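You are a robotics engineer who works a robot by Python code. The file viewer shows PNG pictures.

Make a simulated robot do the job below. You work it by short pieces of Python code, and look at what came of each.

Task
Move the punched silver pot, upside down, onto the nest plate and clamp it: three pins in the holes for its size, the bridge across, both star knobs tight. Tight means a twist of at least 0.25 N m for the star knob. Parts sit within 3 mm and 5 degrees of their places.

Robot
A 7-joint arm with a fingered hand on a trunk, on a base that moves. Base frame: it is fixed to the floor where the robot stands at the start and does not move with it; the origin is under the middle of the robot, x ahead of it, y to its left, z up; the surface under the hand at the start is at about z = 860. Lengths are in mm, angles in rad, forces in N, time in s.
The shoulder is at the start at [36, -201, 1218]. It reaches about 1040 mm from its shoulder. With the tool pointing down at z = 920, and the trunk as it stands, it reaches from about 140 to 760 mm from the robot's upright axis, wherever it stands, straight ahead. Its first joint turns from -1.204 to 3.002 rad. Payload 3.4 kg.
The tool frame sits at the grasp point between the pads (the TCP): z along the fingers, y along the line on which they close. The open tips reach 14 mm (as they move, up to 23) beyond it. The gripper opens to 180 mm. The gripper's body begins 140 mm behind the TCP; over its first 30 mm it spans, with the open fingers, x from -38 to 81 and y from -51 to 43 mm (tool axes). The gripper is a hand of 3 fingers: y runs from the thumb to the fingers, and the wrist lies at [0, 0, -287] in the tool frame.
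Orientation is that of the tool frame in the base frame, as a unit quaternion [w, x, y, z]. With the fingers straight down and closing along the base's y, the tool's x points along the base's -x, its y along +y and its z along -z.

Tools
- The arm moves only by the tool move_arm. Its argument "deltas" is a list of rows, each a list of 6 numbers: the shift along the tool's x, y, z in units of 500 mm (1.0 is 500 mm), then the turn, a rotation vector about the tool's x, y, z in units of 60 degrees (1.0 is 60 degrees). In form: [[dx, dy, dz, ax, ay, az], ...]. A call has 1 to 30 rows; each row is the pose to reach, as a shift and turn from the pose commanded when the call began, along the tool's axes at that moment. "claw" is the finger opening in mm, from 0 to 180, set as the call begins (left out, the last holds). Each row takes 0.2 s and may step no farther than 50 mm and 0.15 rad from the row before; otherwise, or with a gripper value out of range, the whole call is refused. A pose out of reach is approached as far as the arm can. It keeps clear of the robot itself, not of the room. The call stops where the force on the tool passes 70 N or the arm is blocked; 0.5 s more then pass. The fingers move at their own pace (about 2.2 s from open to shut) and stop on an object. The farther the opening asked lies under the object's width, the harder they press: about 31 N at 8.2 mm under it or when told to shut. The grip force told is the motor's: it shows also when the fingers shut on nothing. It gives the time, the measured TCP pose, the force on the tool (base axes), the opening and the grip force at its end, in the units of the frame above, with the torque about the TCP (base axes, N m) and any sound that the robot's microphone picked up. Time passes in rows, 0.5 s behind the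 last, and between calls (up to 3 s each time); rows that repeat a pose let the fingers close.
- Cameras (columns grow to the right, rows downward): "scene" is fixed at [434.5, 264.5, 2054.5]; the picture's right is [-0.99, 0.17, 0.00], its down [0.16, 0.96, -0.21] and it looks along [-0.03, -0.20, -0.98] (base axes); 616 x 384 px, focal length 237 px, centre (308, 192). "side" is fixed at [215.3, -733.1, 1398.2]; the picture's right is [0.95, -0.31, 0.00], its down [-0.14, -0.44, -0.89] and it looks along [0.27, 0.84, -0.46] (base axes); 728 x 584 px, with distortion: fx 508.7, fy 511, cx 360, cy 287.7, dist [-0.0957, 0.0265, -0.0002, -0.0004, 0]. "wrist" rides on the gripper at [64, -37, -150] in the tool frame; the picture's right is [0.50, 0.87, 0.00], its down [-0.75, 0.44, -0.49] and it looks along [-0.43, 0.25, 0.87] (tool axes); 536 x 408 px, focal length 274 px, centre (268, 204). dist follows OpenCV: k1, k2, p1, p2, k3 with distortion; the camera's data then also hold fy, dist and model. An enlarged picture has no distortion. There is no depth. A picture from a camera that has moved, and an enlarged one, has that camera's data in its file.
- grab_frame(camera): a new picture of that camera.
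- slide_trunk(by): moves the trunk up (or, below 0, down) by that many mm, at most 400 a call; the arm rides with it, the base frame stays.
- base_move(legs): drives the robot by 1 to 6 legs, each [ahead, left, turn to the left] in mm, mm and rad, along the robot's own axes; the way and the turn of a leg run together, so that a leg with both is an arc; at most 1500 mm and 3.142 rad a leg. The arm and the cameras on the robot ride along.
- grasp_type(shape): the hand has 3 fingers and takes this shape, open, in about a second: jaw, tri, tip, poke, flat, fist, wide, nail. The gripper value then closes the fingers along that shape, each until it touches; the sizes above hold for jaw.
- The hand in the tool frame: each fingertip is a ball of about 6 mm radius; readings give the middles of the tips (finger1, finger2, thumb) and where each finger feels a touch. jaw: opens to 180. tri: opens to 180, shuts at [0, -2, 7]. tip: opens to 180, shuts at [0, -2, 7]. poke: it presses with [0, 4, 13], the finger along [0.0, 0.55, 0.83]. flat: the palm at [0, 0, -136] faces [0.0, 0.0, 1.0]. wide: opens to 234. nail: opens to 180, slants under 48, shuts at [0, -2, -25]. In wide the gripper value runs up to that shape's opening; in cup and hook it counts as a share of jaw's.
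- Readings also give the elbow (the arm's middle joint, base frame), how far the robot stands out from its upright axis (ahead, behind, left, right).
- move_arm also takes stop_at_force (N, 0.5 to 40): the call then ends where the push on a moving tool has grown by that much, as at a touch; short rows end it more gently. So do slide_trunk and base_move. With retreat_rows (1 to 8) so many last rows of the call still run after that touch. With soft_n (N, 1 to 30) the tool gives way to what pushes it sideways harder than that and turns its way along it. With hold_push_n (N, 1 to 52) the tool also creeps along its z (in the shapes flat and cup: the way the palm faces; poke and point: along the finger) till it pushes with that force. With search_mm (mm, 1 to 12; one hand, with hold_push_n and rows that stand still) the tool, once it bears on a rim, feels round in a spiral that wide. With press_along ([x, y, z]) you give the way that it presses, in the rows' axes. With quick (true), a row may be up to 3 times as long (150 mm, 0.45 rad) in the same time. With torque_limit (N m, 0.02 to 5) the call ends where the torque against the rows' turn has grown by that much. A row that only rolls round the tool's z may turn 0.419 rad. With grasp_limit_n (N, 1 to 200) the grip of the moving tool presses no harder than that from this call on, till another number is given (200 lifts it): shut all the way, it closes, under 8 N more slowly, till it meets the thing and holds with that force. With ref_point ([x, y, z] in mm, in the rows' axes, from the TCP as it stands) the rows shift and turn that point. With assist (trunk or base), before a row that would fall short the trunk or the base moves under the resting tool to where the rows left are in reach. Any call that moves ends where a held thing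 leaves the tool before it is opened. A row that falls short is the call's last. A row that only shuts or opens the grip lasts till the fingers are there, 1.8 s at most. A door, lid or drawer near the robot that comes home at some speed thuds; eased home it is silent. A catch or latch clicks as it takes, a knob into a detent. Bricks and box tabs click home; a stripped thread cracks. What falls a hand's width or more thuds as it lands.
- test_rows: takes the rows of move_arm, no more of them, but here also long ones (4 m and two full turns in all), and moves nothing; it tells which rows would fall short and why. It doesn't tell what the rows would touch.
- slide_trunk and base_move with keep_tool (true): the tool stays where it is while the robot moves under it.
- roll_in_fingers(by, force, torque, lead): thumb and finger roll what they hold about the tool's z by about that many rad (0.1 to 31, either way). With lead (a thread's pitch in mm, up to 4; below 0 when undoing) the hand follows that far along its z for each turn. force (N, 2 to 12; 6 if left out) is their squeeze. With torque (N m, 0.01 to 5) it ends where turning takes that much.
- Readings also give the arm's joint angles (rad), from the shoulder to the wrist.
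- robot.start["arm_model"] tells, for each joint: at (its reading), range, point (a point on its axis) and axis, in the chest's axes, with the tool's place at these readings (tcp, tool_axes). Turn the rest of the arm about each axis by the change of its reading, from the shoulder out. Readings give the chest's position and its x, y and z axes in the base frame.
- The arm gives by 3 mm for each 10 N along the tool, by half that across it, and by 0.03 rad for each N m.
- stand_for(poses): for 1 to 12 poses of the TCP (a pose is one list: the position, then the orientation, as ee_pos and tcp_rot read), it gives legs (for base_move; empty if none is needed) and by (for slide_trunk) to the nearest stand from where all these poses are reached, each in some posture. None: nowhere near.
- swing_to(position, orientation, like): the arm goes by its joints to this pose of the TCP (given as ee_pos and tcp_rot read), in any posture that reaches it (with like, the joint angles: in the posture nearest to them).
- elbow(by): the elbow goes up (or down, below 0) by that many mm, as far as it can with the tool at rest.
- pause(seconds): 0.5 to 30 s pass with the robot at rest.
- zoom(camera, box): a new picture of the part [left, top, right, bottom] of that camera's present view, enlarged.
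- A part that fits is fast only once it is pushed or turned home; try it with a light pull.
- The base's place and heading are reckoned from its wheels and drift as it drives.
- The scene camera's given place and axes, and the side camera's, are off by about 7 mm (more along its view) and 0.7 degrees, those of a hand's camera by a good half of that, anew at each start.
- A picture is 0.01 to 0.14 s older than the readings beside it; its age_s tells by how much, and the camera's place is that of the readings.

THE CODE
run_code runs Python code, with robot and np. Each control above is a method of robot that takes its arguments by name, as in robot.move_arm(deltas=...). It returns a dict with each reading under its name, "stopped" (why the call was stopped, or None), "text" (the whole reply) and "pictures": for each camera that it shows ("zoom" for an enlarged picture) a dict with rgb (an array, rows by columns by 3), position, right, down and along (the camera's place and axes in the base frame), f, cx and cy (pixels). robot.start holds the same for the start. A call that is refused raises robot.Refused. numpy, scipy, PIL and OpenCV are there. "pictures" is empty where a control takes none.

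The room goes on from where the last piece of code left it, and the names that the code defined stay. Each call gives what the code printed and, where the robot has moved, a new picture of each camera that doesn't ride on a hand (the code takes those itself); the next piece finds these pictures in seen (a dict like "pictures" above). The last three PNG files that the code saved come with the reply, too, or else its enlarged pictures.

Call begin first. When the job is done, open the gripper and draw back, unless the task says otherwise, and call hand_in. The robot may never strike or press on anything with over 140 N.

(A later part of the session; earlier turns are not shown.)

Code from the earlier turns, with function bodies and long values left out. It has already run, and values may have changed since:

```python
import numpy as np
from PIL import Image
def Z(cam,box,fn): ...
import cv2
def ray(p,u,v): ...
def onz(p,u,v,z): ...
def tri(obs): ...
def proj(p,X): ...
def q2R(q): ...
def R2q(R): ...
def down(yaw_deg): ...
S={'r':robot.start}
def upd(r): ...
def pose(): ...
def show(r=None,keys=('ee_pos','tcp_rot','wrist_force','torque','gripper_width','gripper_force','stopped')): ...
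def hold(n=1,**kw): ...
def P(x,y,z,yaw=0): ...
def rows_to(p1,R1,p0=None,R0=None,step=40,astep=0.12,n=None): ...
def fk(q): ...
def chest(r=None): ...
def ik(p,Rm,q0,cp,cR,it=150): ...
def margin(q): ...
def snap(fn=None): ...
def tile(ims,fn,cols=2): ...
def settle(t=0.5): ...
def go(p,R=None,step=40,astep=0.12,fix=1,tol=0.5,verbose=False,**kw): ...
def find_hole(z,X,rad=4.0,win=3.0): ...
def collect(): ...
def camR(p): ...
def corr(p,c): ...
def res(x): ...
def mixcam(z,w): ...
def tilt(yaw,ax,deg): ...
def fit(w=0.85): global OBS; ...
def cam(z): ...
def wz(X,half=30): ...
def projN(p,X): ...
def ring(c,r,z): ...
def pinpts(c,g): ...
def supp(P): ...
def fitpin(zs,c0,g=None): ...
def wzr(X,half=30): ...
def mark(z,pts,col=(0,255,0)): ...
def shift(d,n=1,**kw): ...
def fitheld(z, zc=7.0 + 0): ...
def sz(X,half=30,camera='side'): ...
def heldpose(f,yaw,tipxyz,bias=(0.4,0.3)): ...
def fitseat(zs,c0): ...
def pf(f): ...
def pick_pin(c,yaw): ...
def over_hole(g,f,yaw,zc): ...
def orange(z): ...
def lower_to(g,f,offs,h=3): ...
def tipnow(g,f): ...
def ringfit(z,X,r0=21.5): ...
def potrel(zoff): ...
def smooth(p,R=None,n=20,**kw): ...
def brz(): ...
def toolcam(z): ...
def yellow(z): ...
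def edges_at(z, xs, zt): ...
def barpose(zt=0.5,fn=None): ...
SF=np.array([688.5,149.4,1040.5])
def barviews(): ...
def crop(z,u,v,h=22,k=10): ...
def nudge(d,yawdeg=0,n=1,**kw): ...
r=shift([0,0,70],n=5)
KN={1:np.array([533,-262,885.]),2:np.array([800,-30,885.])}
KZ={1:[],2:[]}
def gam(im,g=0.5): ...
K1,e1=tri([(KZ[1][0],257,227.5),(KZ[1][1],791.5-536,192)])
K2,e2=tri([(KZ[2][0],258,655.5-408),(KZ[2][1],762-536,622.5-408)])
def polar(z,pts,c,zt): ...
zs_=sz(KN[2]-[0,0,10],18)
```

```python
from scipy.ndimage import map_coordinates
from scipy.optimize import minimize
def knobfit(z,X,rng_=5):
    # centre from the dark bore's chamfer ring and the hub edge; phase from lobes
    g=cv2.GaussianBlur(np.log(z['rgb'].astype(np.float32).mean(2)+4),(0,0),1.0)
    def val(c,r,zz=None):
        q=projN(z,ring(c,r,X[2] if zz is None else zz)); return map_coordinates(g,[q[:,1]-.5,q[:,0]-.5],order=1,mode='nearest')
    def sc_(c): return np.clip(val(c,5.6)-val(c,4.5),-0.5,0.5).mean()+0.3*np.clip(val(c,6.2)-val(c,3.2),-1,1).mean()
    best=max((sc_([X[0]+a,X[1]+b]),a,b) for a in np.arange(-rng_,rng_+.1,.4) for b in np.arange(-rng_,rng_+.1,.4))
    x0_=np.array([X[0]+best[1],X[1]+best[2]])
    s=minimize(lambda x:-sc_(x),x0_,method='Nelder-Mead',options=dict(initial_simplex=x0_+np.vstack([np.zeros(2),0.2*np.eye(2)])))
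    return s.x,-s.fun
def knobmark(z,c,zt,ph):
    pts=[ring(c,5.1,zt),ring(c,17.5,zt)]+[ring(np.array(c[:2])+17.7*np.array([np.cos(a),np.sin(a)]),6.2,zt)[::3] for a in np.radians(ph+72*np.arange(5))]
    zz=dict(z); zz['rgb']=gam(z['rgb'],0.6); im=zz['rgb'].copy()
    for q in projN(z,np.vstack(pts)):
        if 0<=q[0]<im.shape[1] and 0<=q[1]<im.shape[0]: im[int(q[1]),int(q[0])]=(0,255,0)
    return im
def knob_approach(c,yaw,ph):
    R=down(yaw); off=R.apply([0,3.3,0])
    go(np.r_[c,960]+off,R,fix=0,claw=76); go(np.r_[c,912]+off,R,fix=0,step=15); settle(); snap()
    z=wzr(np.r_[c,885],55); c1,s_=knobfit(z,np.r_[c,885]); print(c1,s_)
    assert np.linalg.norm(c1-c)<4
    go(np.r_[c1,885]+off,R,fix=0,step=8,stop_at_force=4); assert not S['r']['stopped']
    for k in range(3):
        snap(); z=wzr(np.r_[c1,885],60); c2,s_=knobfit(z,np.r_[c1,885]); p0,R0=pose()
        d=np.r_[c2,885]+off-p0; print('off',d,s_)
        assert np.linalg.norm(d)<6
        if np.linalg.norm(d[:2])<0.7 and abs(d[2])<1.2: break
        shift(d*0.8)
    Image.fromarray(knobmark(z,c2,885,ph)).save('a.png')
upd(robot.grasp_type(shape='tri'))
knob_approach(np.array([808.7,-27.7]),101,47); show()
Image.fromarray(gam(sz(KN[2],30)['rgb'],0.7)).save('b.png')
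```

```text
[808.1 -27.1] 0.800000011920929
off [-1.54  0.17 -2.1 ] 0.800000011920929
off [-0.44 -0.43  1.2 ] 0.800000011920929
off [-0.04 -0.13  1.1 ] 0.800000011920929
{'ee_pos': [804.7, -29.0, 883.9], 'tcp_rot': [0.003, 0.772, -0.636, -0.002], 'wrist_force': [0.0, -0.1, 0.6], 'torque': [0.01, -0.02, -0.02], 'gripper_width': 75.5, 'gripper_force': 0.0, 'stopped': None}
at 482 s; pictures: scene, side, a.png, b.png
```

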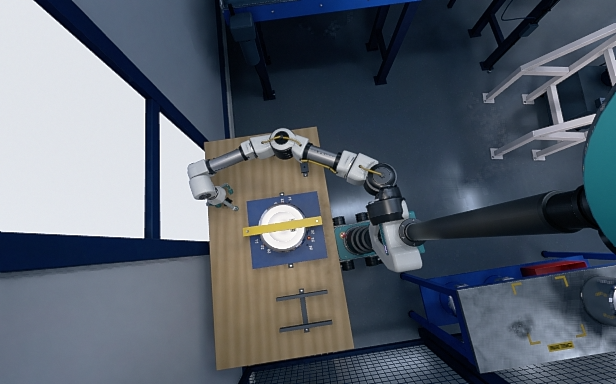

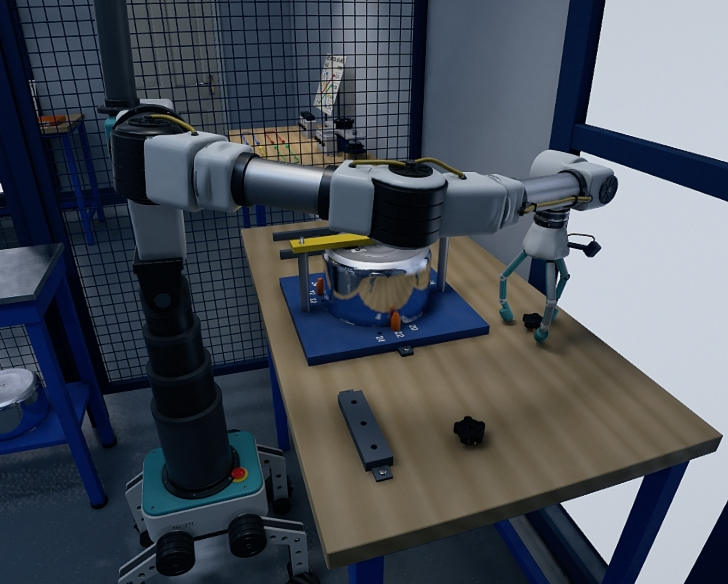

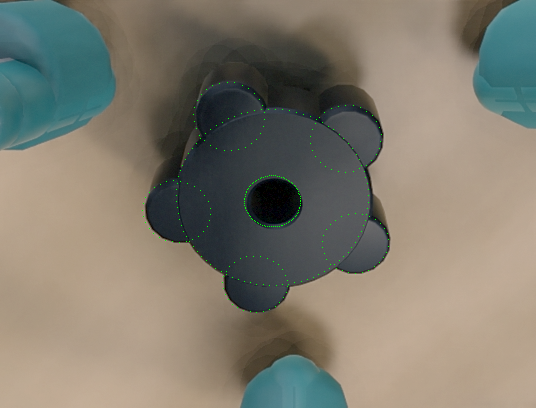

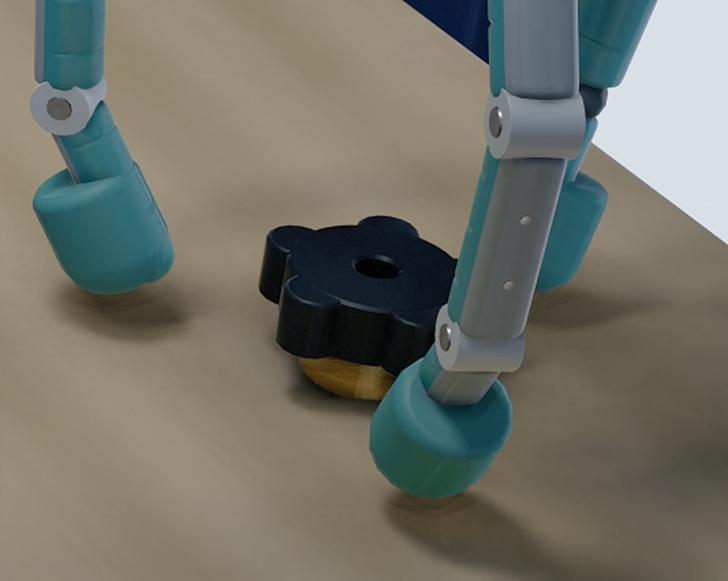

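```python
def knob_in_hand(zt,ph_tool=None,fn=None):
    snap(); p0,R0=pose(); X=p0+R0.apply([0,-3,zt]); z=wzr(X,60); c,s_=knobfit(z,X,6)
    ct=R0.inv().apply(np.r_[c,X[2]]-p0)
    return ct,z,c,X[2]
shift([0,0,0.8])
r=hold(10,claw=10,grasp_limit_n=5); show(); print(r['fingertips'],r.get('touch'))
zt=pose()[0][2]-885; ct,za,c,zz=knob_in_hand(zt); print(zt,ct); ia=knobmark(za,c,zz,47)
r=hold(5,claw=10,grasp_limit_n=14); show(); print(r['fingertips'],r.get('touch'))
ct,zb,c,zz=knob_in_hand(zt); print(ct); ib=knobmark(zb,c,zz,47)
tile([ia,ib],'a.png'); Image.fromarray(gam(sz(KN[2],30)['rgb'],0.7)).save('b.png')
```

```text
{'ee_pos': [805.4, -27.7, 884.3], 'tcp_rot': [0.003, 0.772, -0.636, -0.002], 'wrist_force': [-0.5, 0.2, -0.7], 'torque': [0.03, -0.02, -0.01], 'gripper_width': 37.5, 'gripper_force': 5.1, 'stopped': None}
[[20.8, 13.4, 7.5], [-20.7, 11.2, 7.0], [-0.4, -23.5, 7.2]] [[18.4, 8.7, 6.8], [-18.6, 7.2, 6.8], [0.7, -19.9, 7.4]]
-0.7000000000000455 [ 0.48 -1.28 -0.69]
{'ee_pos': [805.4, -27.7, 884.3], 'tcp_rot': [0.003, 0.772, -0.636, -0.002], 'wrist_force': [-0.5, 0.1, 0.4], 'torque': [-0.03, 0.02, 0.03], 'gripper_width': 35.9, 'gripper_force': 14.5, 'stopped': None}
[[17.8, 11.2, 6.3], [-17.7, 11.8, 5.6], [-0.4, -23.5, 7.2]] [[15.8, 7.9, 6.1], [-15.9, 9.0, 6.1], [-0.3, -21.2, 6.9]]
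[ 1.57 -2.69 -0.7 ]
at 488 s; pictures: scene, side, a.png, b.png
```

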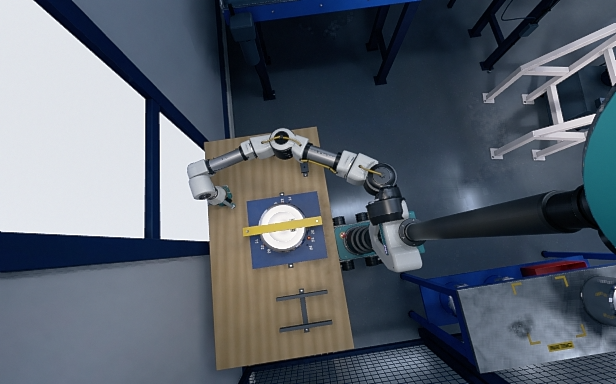

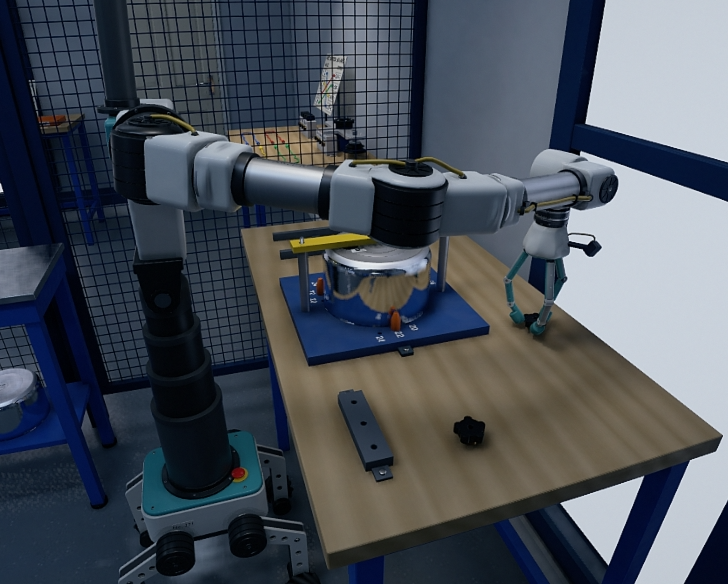

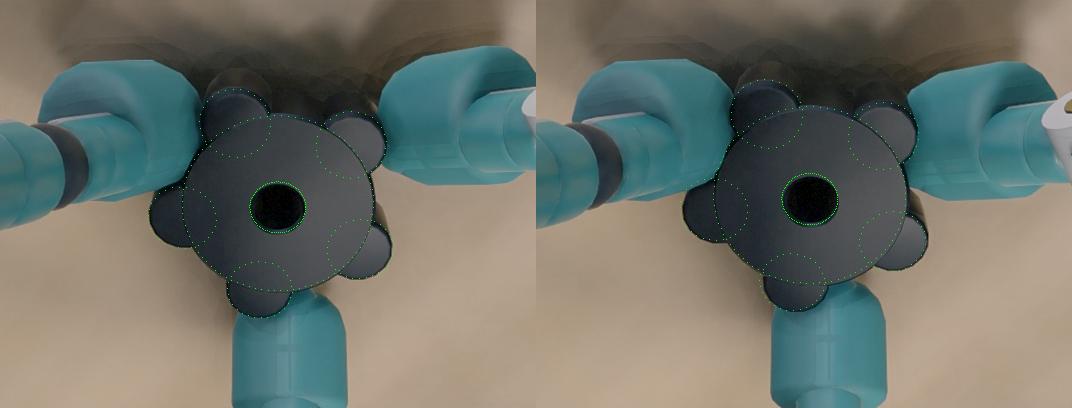

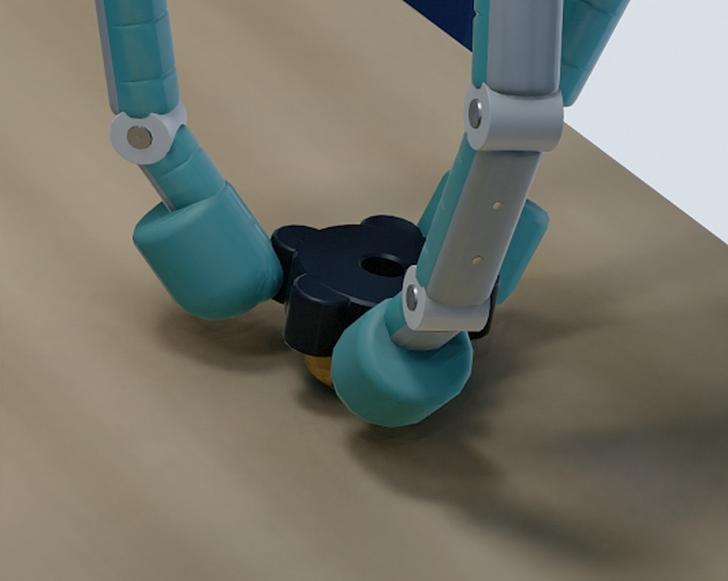

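```python
shift([0,0,60],n=5); show(); print(S['r']['fingertips'])
go([760,20,1125],down(190),fix=0,astep=0.14); print(S['r']['joint angles'])
def hover_knob(Sx,yaw,zt,h=60):
    R=down(yaw); go(np.r_[Sx[:2],1040.5+h+25+zt*1]-R.apply([1.0,-2.7,0]),R,fix=1,astep=0.14); print(S['r']['joint angles'])
    ct,zk,c,zz=knob_in_hand(zt); zs_=wzr(Sx,24); show(); print('knob in tool',ct)
    tile([knobmark(zk,c,zz,47+yaw-101),mark(zs_,ring(Sx,2.8,Sx[2]))],'a.png')
    return ct,zs_
ct,zs_=hover_knob(SF,275,zt)
```

```text
{'ee_pos': [803.0, -26.8, 946.8], 'tcp_rot': [0.003, 0.772, -0.636, -0.002], 'wrist_force': [0.5, 0.9, -0.4], 'torque': [0.0, 0.01, 0.02], 'gripper_width': 35.7, 'gripper_force': 9.4, 'stopped': None}
[[17.6, 9.2, 6.2], [-19.5, 10.7, 7.3], [0.3, -26.8, 7.7]]
[1.841, 0.67, -1.456, 1.059, -1.543, 1.874, -1.337]
[1.885, 0.593, -1.515, 1.358, -1.4, 1.82, -2.435]
{'ee_pos': [690.5, 148.7, 1124.6], 'tcp_rot': [0.001, 0.677, 0.736, -0.001], 'wrist_force': [0.1, 0.6, -0.7], 'torque': [-0.02, 0.0, -0.02], 'gripper_width': 36.0, 'gripper_force': 9.6, 'stopped': None}
knob in tool [ 2.67 -2.9  -0.71]
at 498 s; pictures: scene, side, a.png
```

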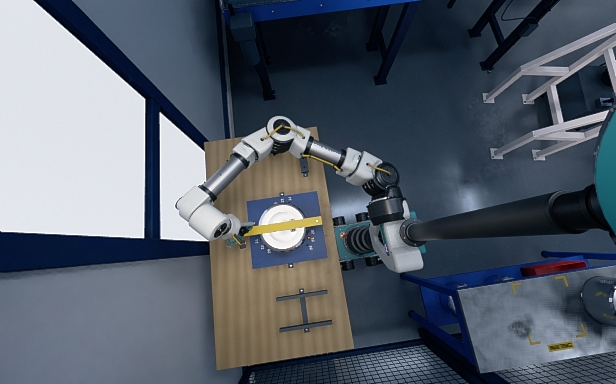

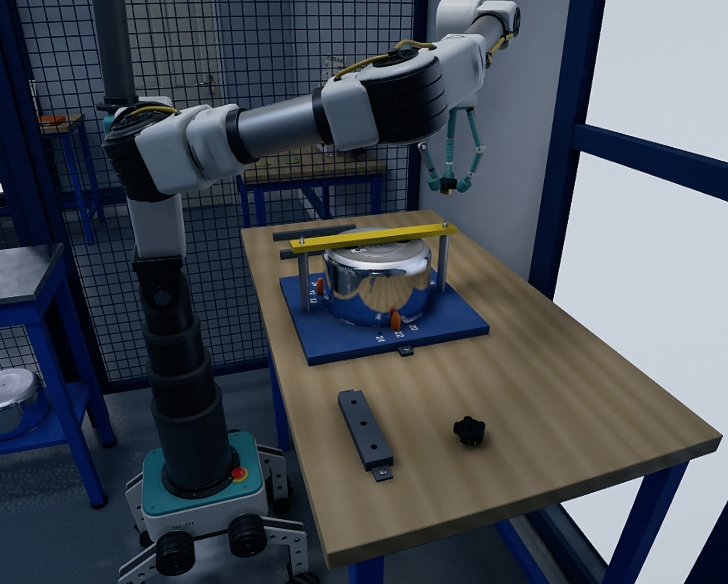

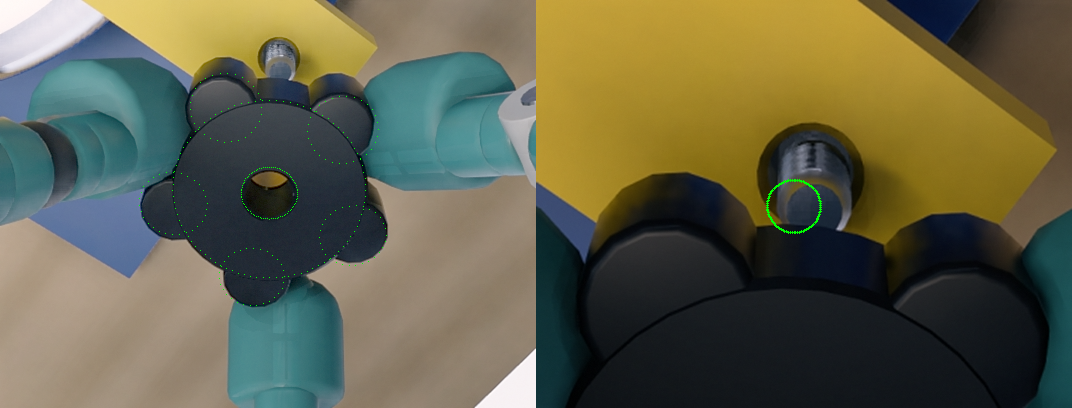

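```python
st=onz(zs_,278,208.5,1040.5); p0,R0=pose(); print('stud seen',st,'stud in tool',R0.inv().apply(st-p0))
def sideknob(half=16,dz=-12):
    p0,R0=pose(); z=sz(p0+[0,0,dz],half); return z
z=sideknob(); 
P0=pose()[0]
im=gam(z['rgb'],0.6); zz=dict(z); zz['rgb']=im
Image.fromarray(mark(zz,np.vstack([ring(P0+[0,0,0],17.5,P0[2]+32),np.c_[np.full(40,P0[0]),np.full(40,P0[1]),np.linspace(P0[2]+10,P0[2]+32,40)]]))).save('a.png')
print(S['r']['fingertips'],S['r'].get('touch'))
```

```text
stud seen [ 690.36  150.4  1040.5 ] stud in tool [ 1.94  0.01 84.09]
[[19.1, 10.4, 7.2], [-17.8, 11.5, 7.0], [0.4, -25.4, 6.8]] [[17.7, 7.3, 6.8], [-17.3, 7.8, 6.9], [0.3, -21.8, 7.0]]
at 498 s; pictures: a.png
```

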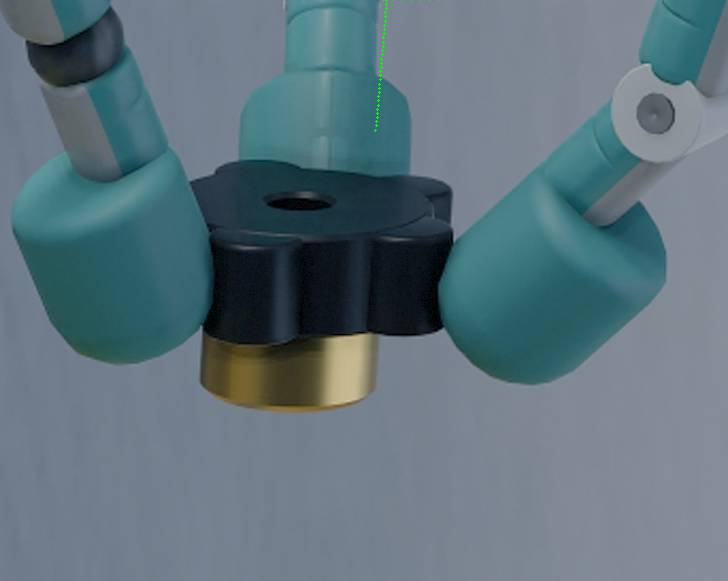

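```python
p0,R0=pose(); d=st-(p0+R0.apply(ct)); d[2]=1068.5-p0[2]; print(d); tgt=p0+d
shift(d,n=6,stop_at_force=3); settle(0.7); show(); print('err',pose()[0]-tgt)
def studview(Sx,fn='a.png'):
    z=sz(Sx+[0,0,3],17); zz=dict(z); zz['rgb']=gam(z['rgb'],0.7); Image.fromarray(zz['rgb']).save(fn); return z
z=studview(SF)
print(proj(z,SF),proj(z,SF+[0,0,10]),proj(z,SF+[1,0,0]),proj(z,SF+[0,1,0]))
ct,zk,c,zz=knob_in_hand(zt); print(ct,c)
```

```text
[  2.97  -0.72 -56.1 ]
{'ee_pos': [691.2, 147.0, 1069.5], 'tcp_rot': [0.001, 0.677, 0.736, -0.001], 'wrist_force': [0.1, -0.4, -0.6], 'torque': [-0.02, -0.01, -0.01], 'gripper_width': 36.0, 'gripper_force': 9.5, 'stopped': None}
err [-2.27 -0.98  1.  ]
[361.04 311.84] [366.75 243.74] [367.51 311.09] [357.81 309.5 ]
[ 2.73 -2.69 -0.71] [688.3 149.5]
at 502 s; pictures: scene, side, a.png
```

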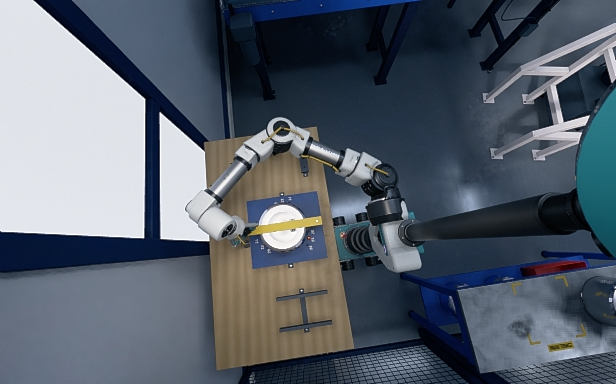

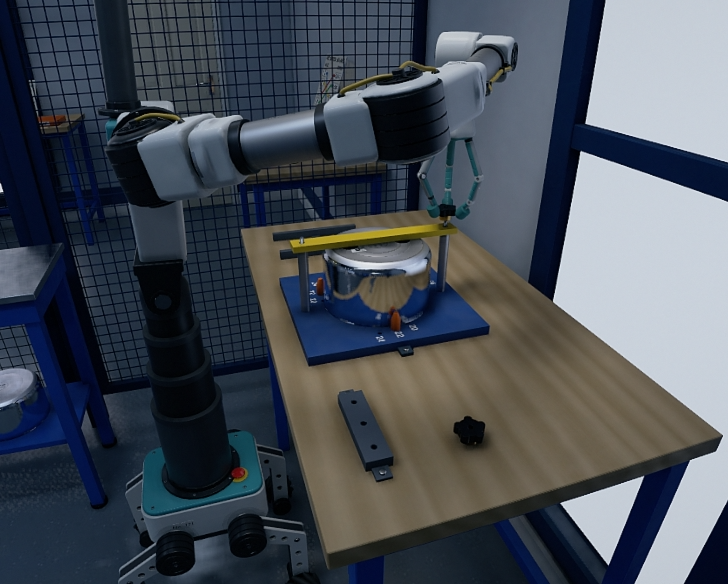

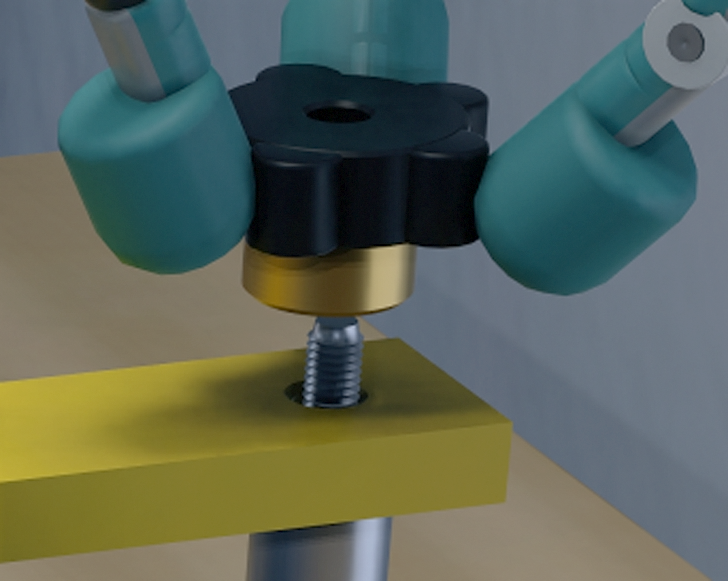

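```python
shift([2.0,0.9,-1.5]); settle(0.7); print('err',pose()[0]-tgt); a=studview(SF)
r=shift([0,0,-10],n=10,stop_at_force=3); show(); r=settle(0.6); print(r['mean force'],r['torque'],r['fingertips'])
b=studview(SF); tile([gam(a['rgb'],.7),gam(b['rgb'],.7)],'a.png')
```

```text
err [-0.67 -0.08 -0.7 ]
{'ee_pos': [693.6, 148.0, 1057.4], 'tcp_rot': [0.001, 0.677, 0.736, -0.001], 'wrist_force': [-1.9, -0.7, -0.8], 'torque': [0.06, 0.07, 0.0], 'gripper_width': 36.0, 'gripper_force': 9.8, 'stopped': None}
[-1.4, -0.68, 1.46] [-0.02, 0.02, 0.0] [[17.6, 9.8, 6.1], [-17.8, 11.5, 7.0], [0.4, -25.4, 6.8]]
at 506 s; pictures: scene, side, a.png
```

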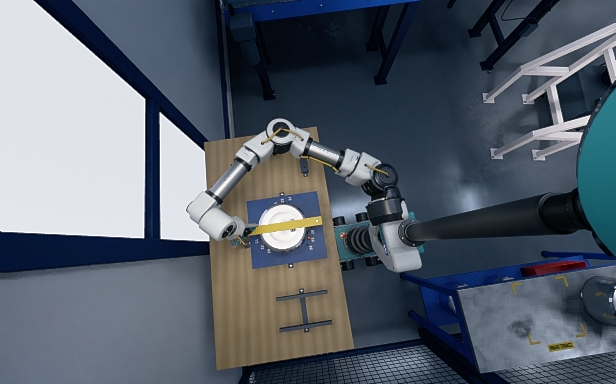

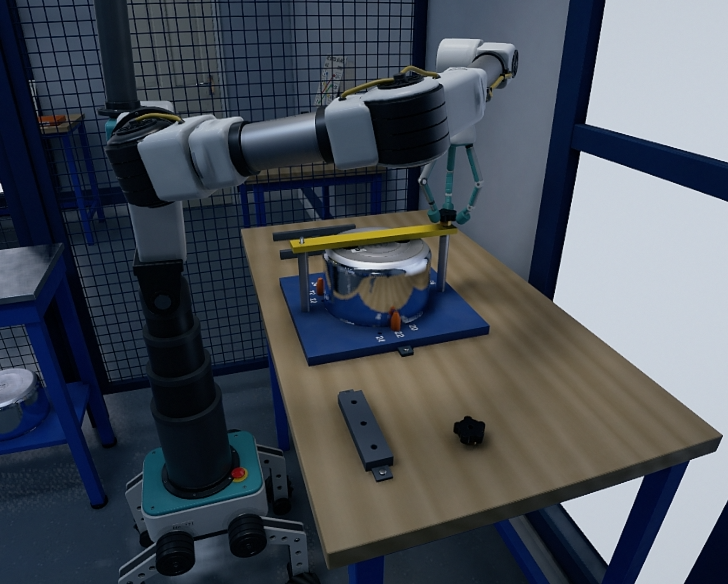

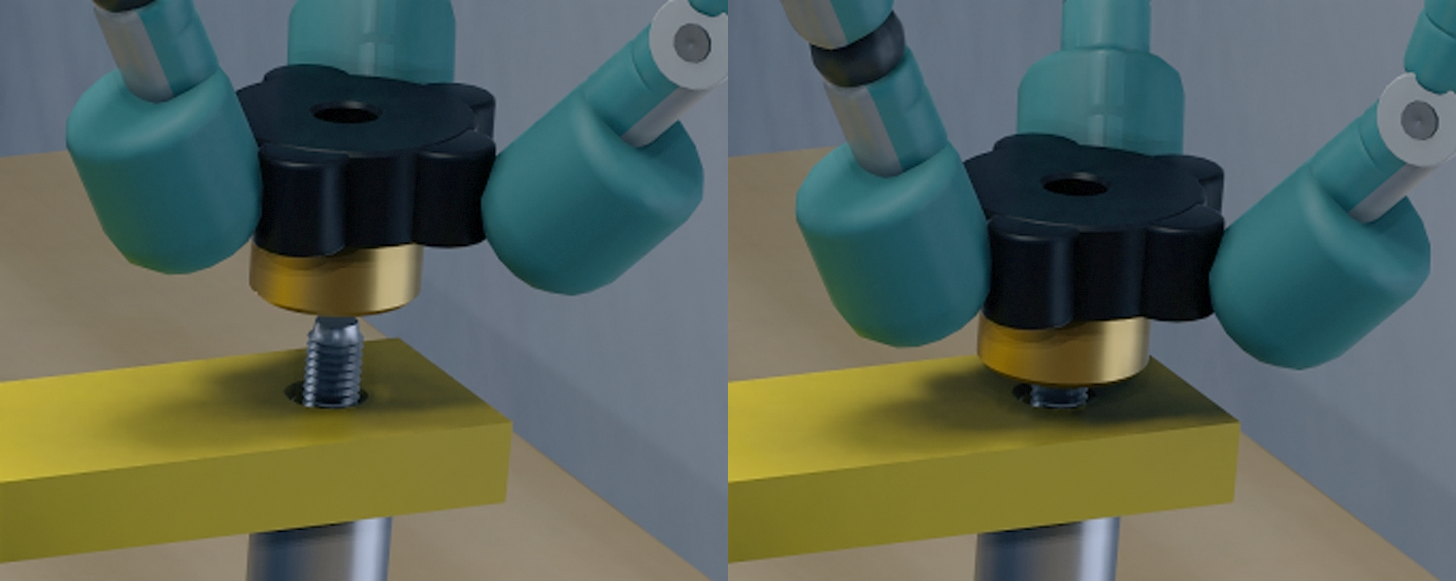

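```python
def turn(ang,ref,dz=0.0,step=0.25,**kw):
    n=int(np.ceil(abs(ang)/step))
    rows=[[0,0,dz*(i+1)/n/500,0,0,ang*(i+1)/n/(np.pi/3)] for i in range(n)]
    return upd(robot.move_arm(deltas=rows,ref_point=[float(ref[0]),float(ref[1]),0.0],**kw))
def st_(r=None):
    r=r or S['r']; print(r['ee_pos'],'F',r.get('mean force',r['wrist_force']),'T',r['torque'],'w',r['gripper_width'],r['gripper_force'],'q7',r['joint angles'][6],r['stopped'], [l for l in r['text'].split('\n') if 'sound' in l or 'heard' in l])
shift([-0.5,-0.3,-3],n=4,stop_at_force=3); st_()
REF=(2.2,-4.3)
for k in range(3):
    turn(1.7,REF,hold_push_n=3,torque_limit=0.3); st_()
    if S['r']['stopped']: break
print(S['r']['text'])
studview(SF);
```

```text
[694.0, 148.2, 1056.9] F [-0.2, -0.2, 3.3] T [0.02, -0.03, 0.04] w 36.7 14.0 q7 -2.424 stopped in row 4: the force on the tool changed by as much as was asked; the commanded pose now lies on the row's line, as far along as the tool got []
[687.0, 144.9, 1056.5] F [-2.4, -2.0, 1.0] T [-0.02, -0.01, 0.03] w 36.8 13.5 q7 -0.712 None []
[685.7, 153.5, 1056.7] F [-1.0, -0.2, 2.0] T [-0.01, 0.03, 0.04] w 36.8 13.7 q7 0.997 None []
[693.4, 153.3, 1056.6] F [0.4, 0.0, 3.0] T [0.04, 0.0, 0.04] w 36.8 14.1 q7 2.676 None []
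clock: 513.9
ee_pos: [693.4, 153.3, 1056.6]
tcp_rot: [0.002, 0.15, 0.989, -0.001]
wrist_force: [0.4, 0.0, 3.0]
torque: [0.04, 0.0, 0.04]
gripper_width: 36.8
gripper_force: 14.1
shape: tri
fingertips: [[17.9, 9.1, 6.2], [-17.8, 10.7, 6.9], [0.2, -24.6, 5.5]]
touch: [[17.0, 5.7, 5.8], [-16.6, 6.5, 7.6], [0.0, -21.8, 6.0]]
joint angles: [1.918, 0.609, -1.714, 1.421, -1.344, 1.637, 2.676]
elbow: [468.0, -121.1, 1319.2]
joints allow a turn about the tool's z of: [0.349, -5.585]
trunk travel left (down, up): [-329.0, 214.0]
robot x, y, heading: [112.0, 274.5, 0.003]
stands out: [678.0, 268.0, 252.0, 477.0]
chest position: [131.0, 270.8, 1221.6]
chest axes: [[0.9986, 0.001, -0.0529], [-0.0008, 1.0, 0.0033], [0.0529, -0.0033, 0.9986]]
at 514 s; pictures: scene, side, a.png
```

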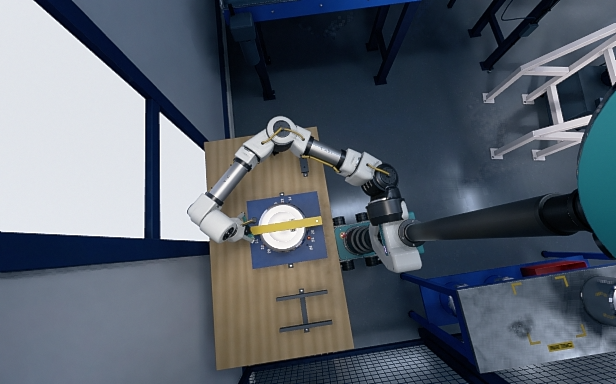

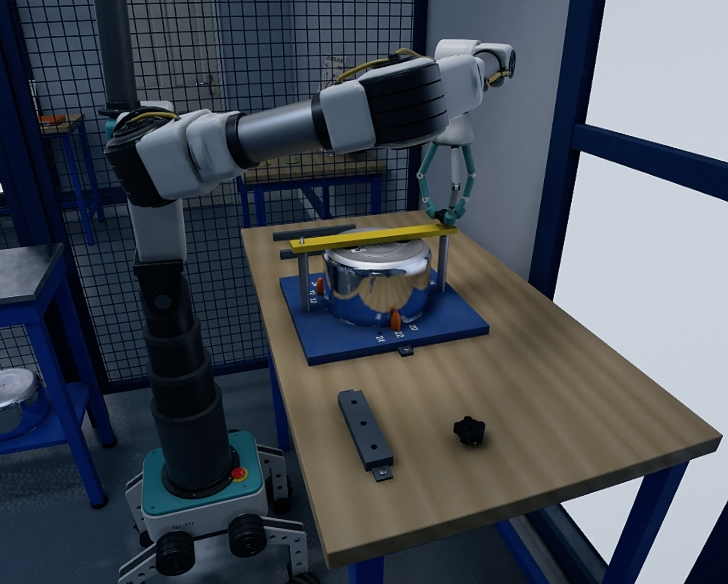

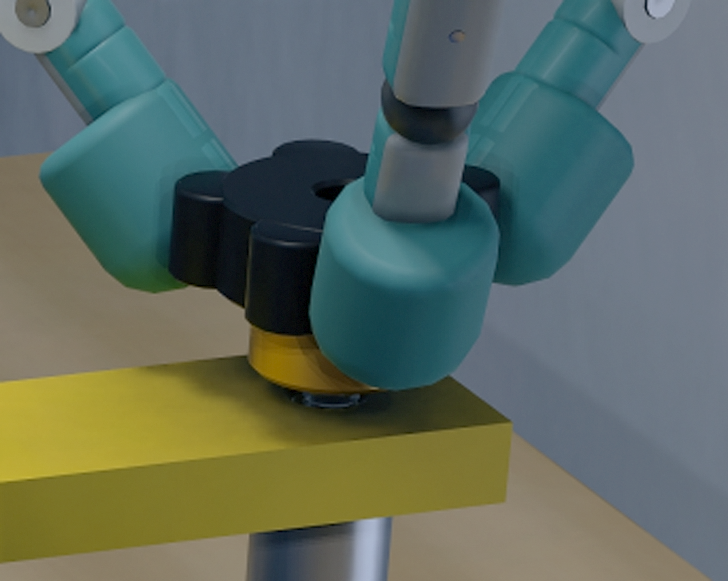

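```python
shift([0,0,3.0],n=3); settle(0.6); st_()
shift([0,0,-1.5],n=2); settle(0.6); st_()
def regrip(ref,back=np.radians(288),dz=0.0,f=14):
    hold(3,claw=72)
    turn(-back,ref,dz=dz,step=0.38); 
    hold(7,claw=10,grasp_limit_n=f); 
regrip(REF); st_(); print(S['r']['fingertips'])
a=studview(SF)
turn(np.radians(288),REF,hold_push_n=2,torque_limit=0.25); st_()
b=studview(SF); tile([gam(a['rgb'],.7),gam(b['rgb'],.7)],'a.png')
```

```text
[693.6, 153.1, 1057.1] F [-0.51, 2.49, -2.12] T [0.06, 0.03, 0.01] w 36.3 14.2 q7 2.674 None []
[693.6, 153.1, 1056.9] F [-0.69, 2.94, -0.02] T [0.03, 0.0, 0.02] w 36.6 14.4 q7 2.672 None []
[694.9, 147.5, 1055.9] F [-1.34, -0.31, 0.2] T [0.04, 0.01, 0.02] w 35.1 9.8 q7 -2.353 None []
[[17.1, 9.5, 6.0], [-15.5, 10.2, 6.6], [0.1, -26.7, 7.3]]
[693.3, 154.5, 1053.8] F [-1.0, 3.0, 2.4] T [-0.02, 0.0, 0.02] w 36.3 14.0 q7 2.681 None []
at 529 s; pictures: scene, side, a.png
```

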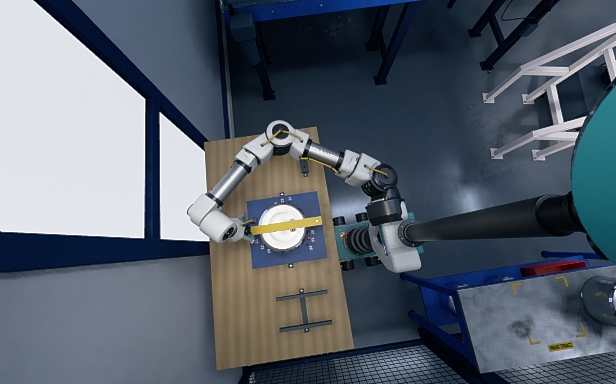

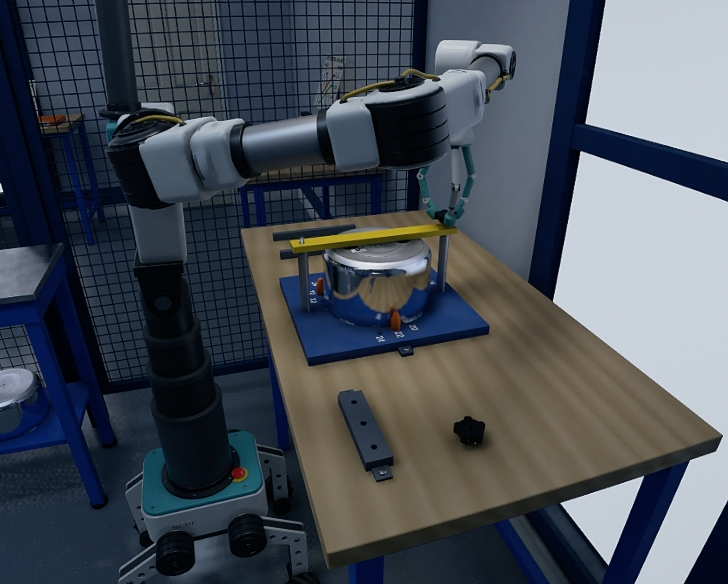

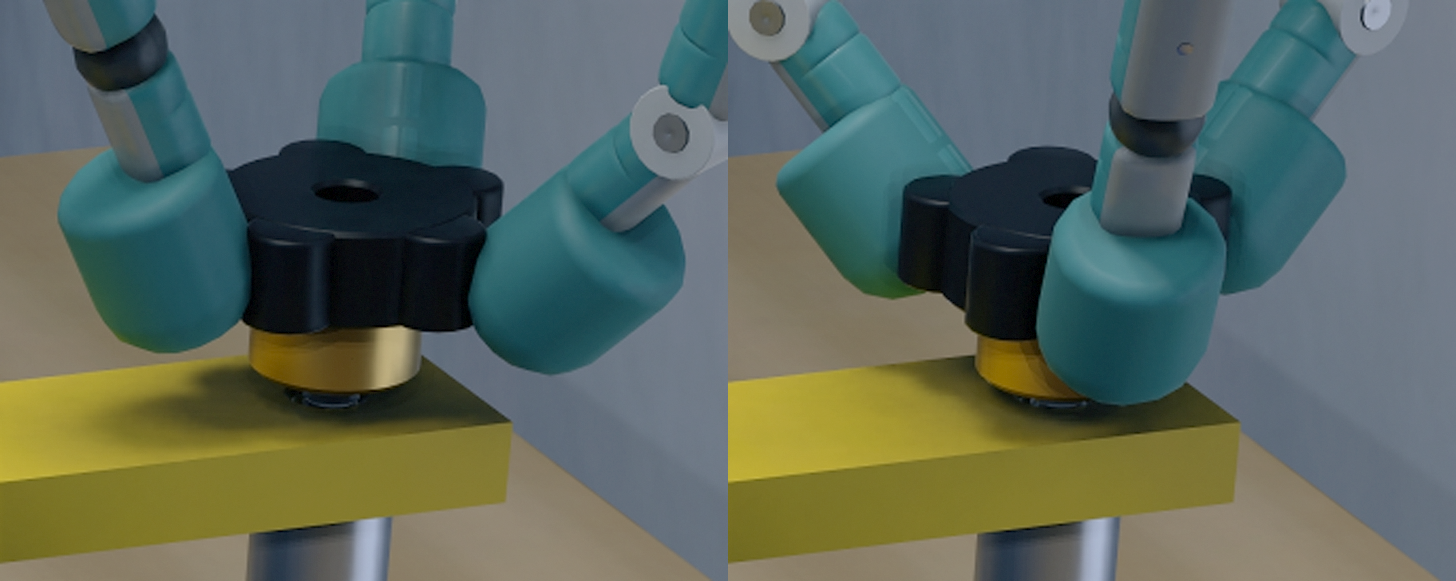

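```python
REF=(2.0,-3.9)
ims=[]
for k in range(5):
    regrip(REF,dz=-1.0); st_()
    turn(np.radians(288),REF,step=0.17,hold_push_n=2,torque_limit=0.15); st_()
    ims.append(gam(studview(SF)['rgb'],.7)[120:480,160:560])
    if S['r']['stopped']: break
tile(ims,'a.png',3)
```

```text
[695.3, 149.8, 1053.0] F [-0.64, 0.55, 0.04] T [0.03, 0.05, 0.07] w 34.7 14.0 q7 -2.339 None []
[691.0, 153.7, 1051.2] F [-4.1, 2.4, 0.7] T [-0.02, 0.03, 0.02] w 34.9 13.8 q7 2.691 None []
[695.6, 148.0, 1048.2] F [-0.79, -0.04, -0.62] T [0.06, 0.04, 0.06] w 33.3 14.3 q7 -2.337 None []
[693.8, 153.7, 1040.9] F [-1.0, 1.7, 2.6] T [-0.05, 0.01, 0.05] w 32.1 13.9 q7 2.691 None []
[691.7, 171.2, 1043.0] F [-5.84, 40.57, -0.7] T [0.6, 0.17, -1.11] w 29.9 13.9 q7 -2.311 None []
[695.6, 156.9, 1038.9] F [6.2, 10.7, 0.6] T [0.02, 0.17, 0.05] w 23.1 13.7 q7 -1.677 stopped in row 5: the torque grew by the amount asked; the commanded pose is now the measured one []
at 570 s; pictures: scene, side, a.png
```

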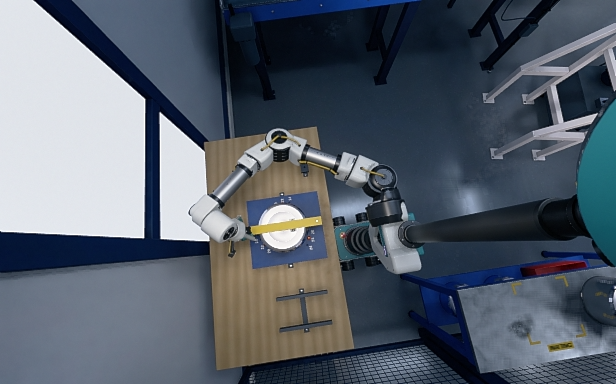

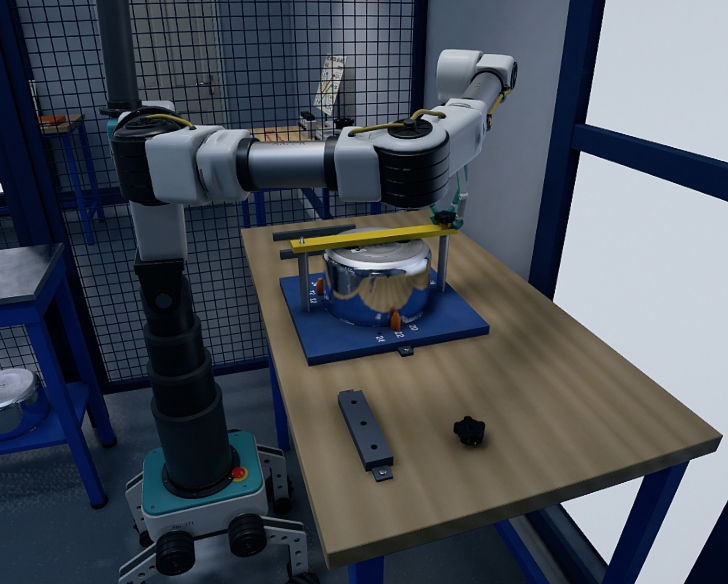

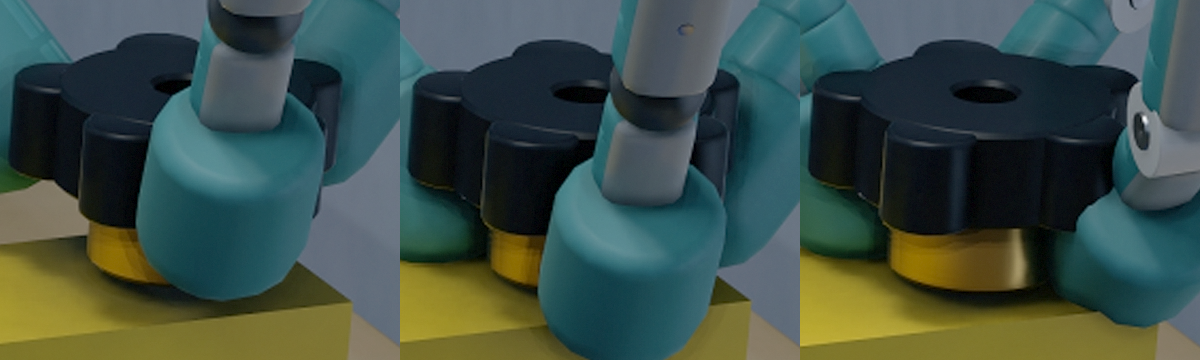

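```python
print(S['r']['fingertips'],S['r'].get('touch'))
shift([0,0,2]); r=hold(5,claw=50); st_(); print(r['fingertips'],r.get('touch'))
r=shift([0,0,2],claw=80); r=hold(3); st_(); print(r['fingertips'],r.get('touch'))
Image.fromarray(gam(sz(SF,30)['rgb'],.7)).save('a.png'); snap('b.png')
```

```text
[[10.2, -8.9, 4.5], [-3.6, 17.9, 2.2], [-0.3, -13.3, 3.0]] [[11.4, -6.9, 5.2], [-10.4, 16.8, -4.3], [-0.8, -15.3, 3.8]]
[694.6, 158.7, 1039.4] F [0.96, 0.97, 0.2] T [0.02, 0.04, 0.01] w 51.3 0.2 q7 -1.688 None []
[[28.0, 16.1, 7.6], [-29.0, 16.0, 7.2], [0.1, -32.2, 7.6]] None
[692.6, 153.9, 1042.4] F [-0.21, -0.22, -0.12] T [0.01, 0.0, -0.03] w 79.3 0.1 q7 -1.669 None []
[[39.4, 23.2, 7.0], [-40.4, 23.5, 7.0], [1.0, -45.8, 7.0]] None
at 576 s; pictures: scene, side, a.png, b.png
```

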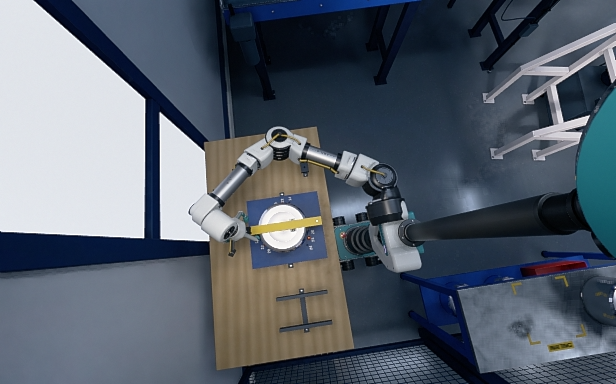

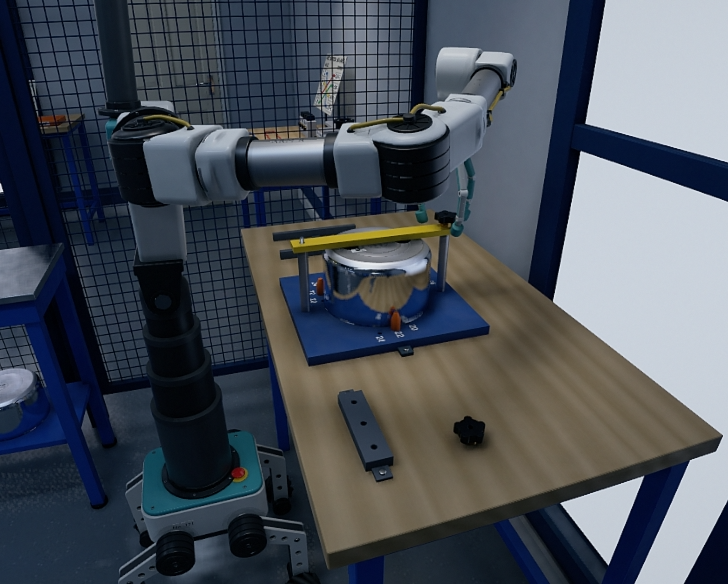

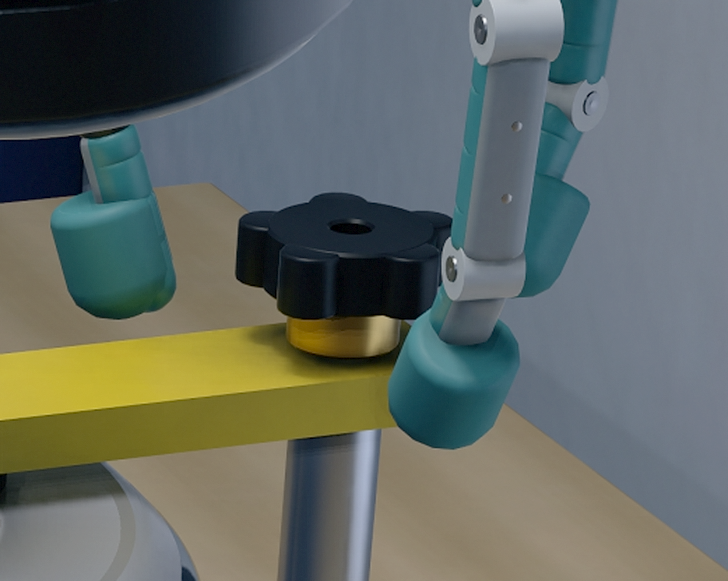

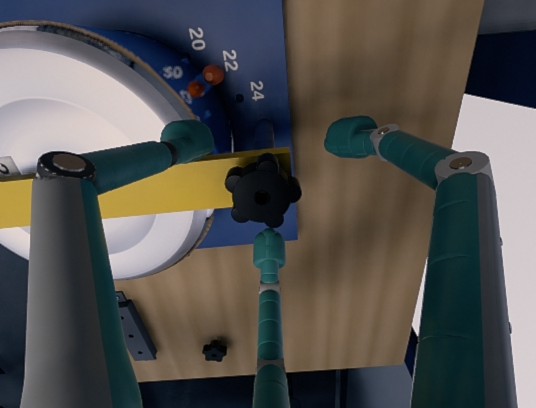

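```python
shift([0,0,14],n=4,stop_at_force=4); st_()
def knobphase(z,c,zt):
    g=cv2.GaussianBlur(z['rgb'].astype(np.float32),(0,0),1.0)
    sat=np.log(g[...,0]+8)-np.log(g[...,2]+8); lum=np.log(g.mean(2)+8)
    def val(im,P):
        q=projN(z,P); return map_coordinates(im,[q[:,1]-.5,q[:,0]-.5],order=1,mode='nearest')
    gx=[cv2.Sobel(np.log(g[...,i]+8),cv2.CV_32F,1,0) for i in range(3)]; gy=[cv2.Sobel(np.log(g[...,i]+8),cv2.CV_32F,0,1) for i in range(3)]
    mag=np.clip(np.sqrt(sum(a*a for a in gx)+sum(a*a for a in gy)),0,1.0)
    best=[]
    for ph in np.arange(0,72,1.0):
        P=[]
        for a in np.radians(ph+72*np.arange(5)):
            t=a+np.radians(np.linspace(-85,85,15))
            P.append(np.c_[c[0]+17.7*np.cos(a)+6.2*np.cos(t),c[1]+17.7*np.sin(a)+6.2*np.sin(t),np.full(15,zt)])
        best.append(val(mag,np.vstack(P)).mean())
    return float(np.argmax(best)),max(best),float(np.median(best))
def lookknob(Sx,zt):
    snap(); X=np.r_[Sx[:2],zt]; z=wzr(X,58); c,s_=knobfit(z,X,5); ph,a,b=knobphase(z,c,zt)
    print('knob',c-Sx[:2],'phase',ph,round(a,2),round(b,2))
    return ph,knobmark(z,c,zt,ph)
ph,im=lookknob(SF,1055); 
tile([im,gam(studview(SF)['rgb'],.7)],'a.png')
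```

```text
[693.8, 153.6, 1055.4] F [0.4, 0.0, 0.7] T [0.0, 0.0, 0.03] w 79.3 0.0 q7 -1.67 None []
knob [ 1.79 -0.15] phase 0.0 0.99 0.42
at 578 s; pictures: scene, side, a.png
```

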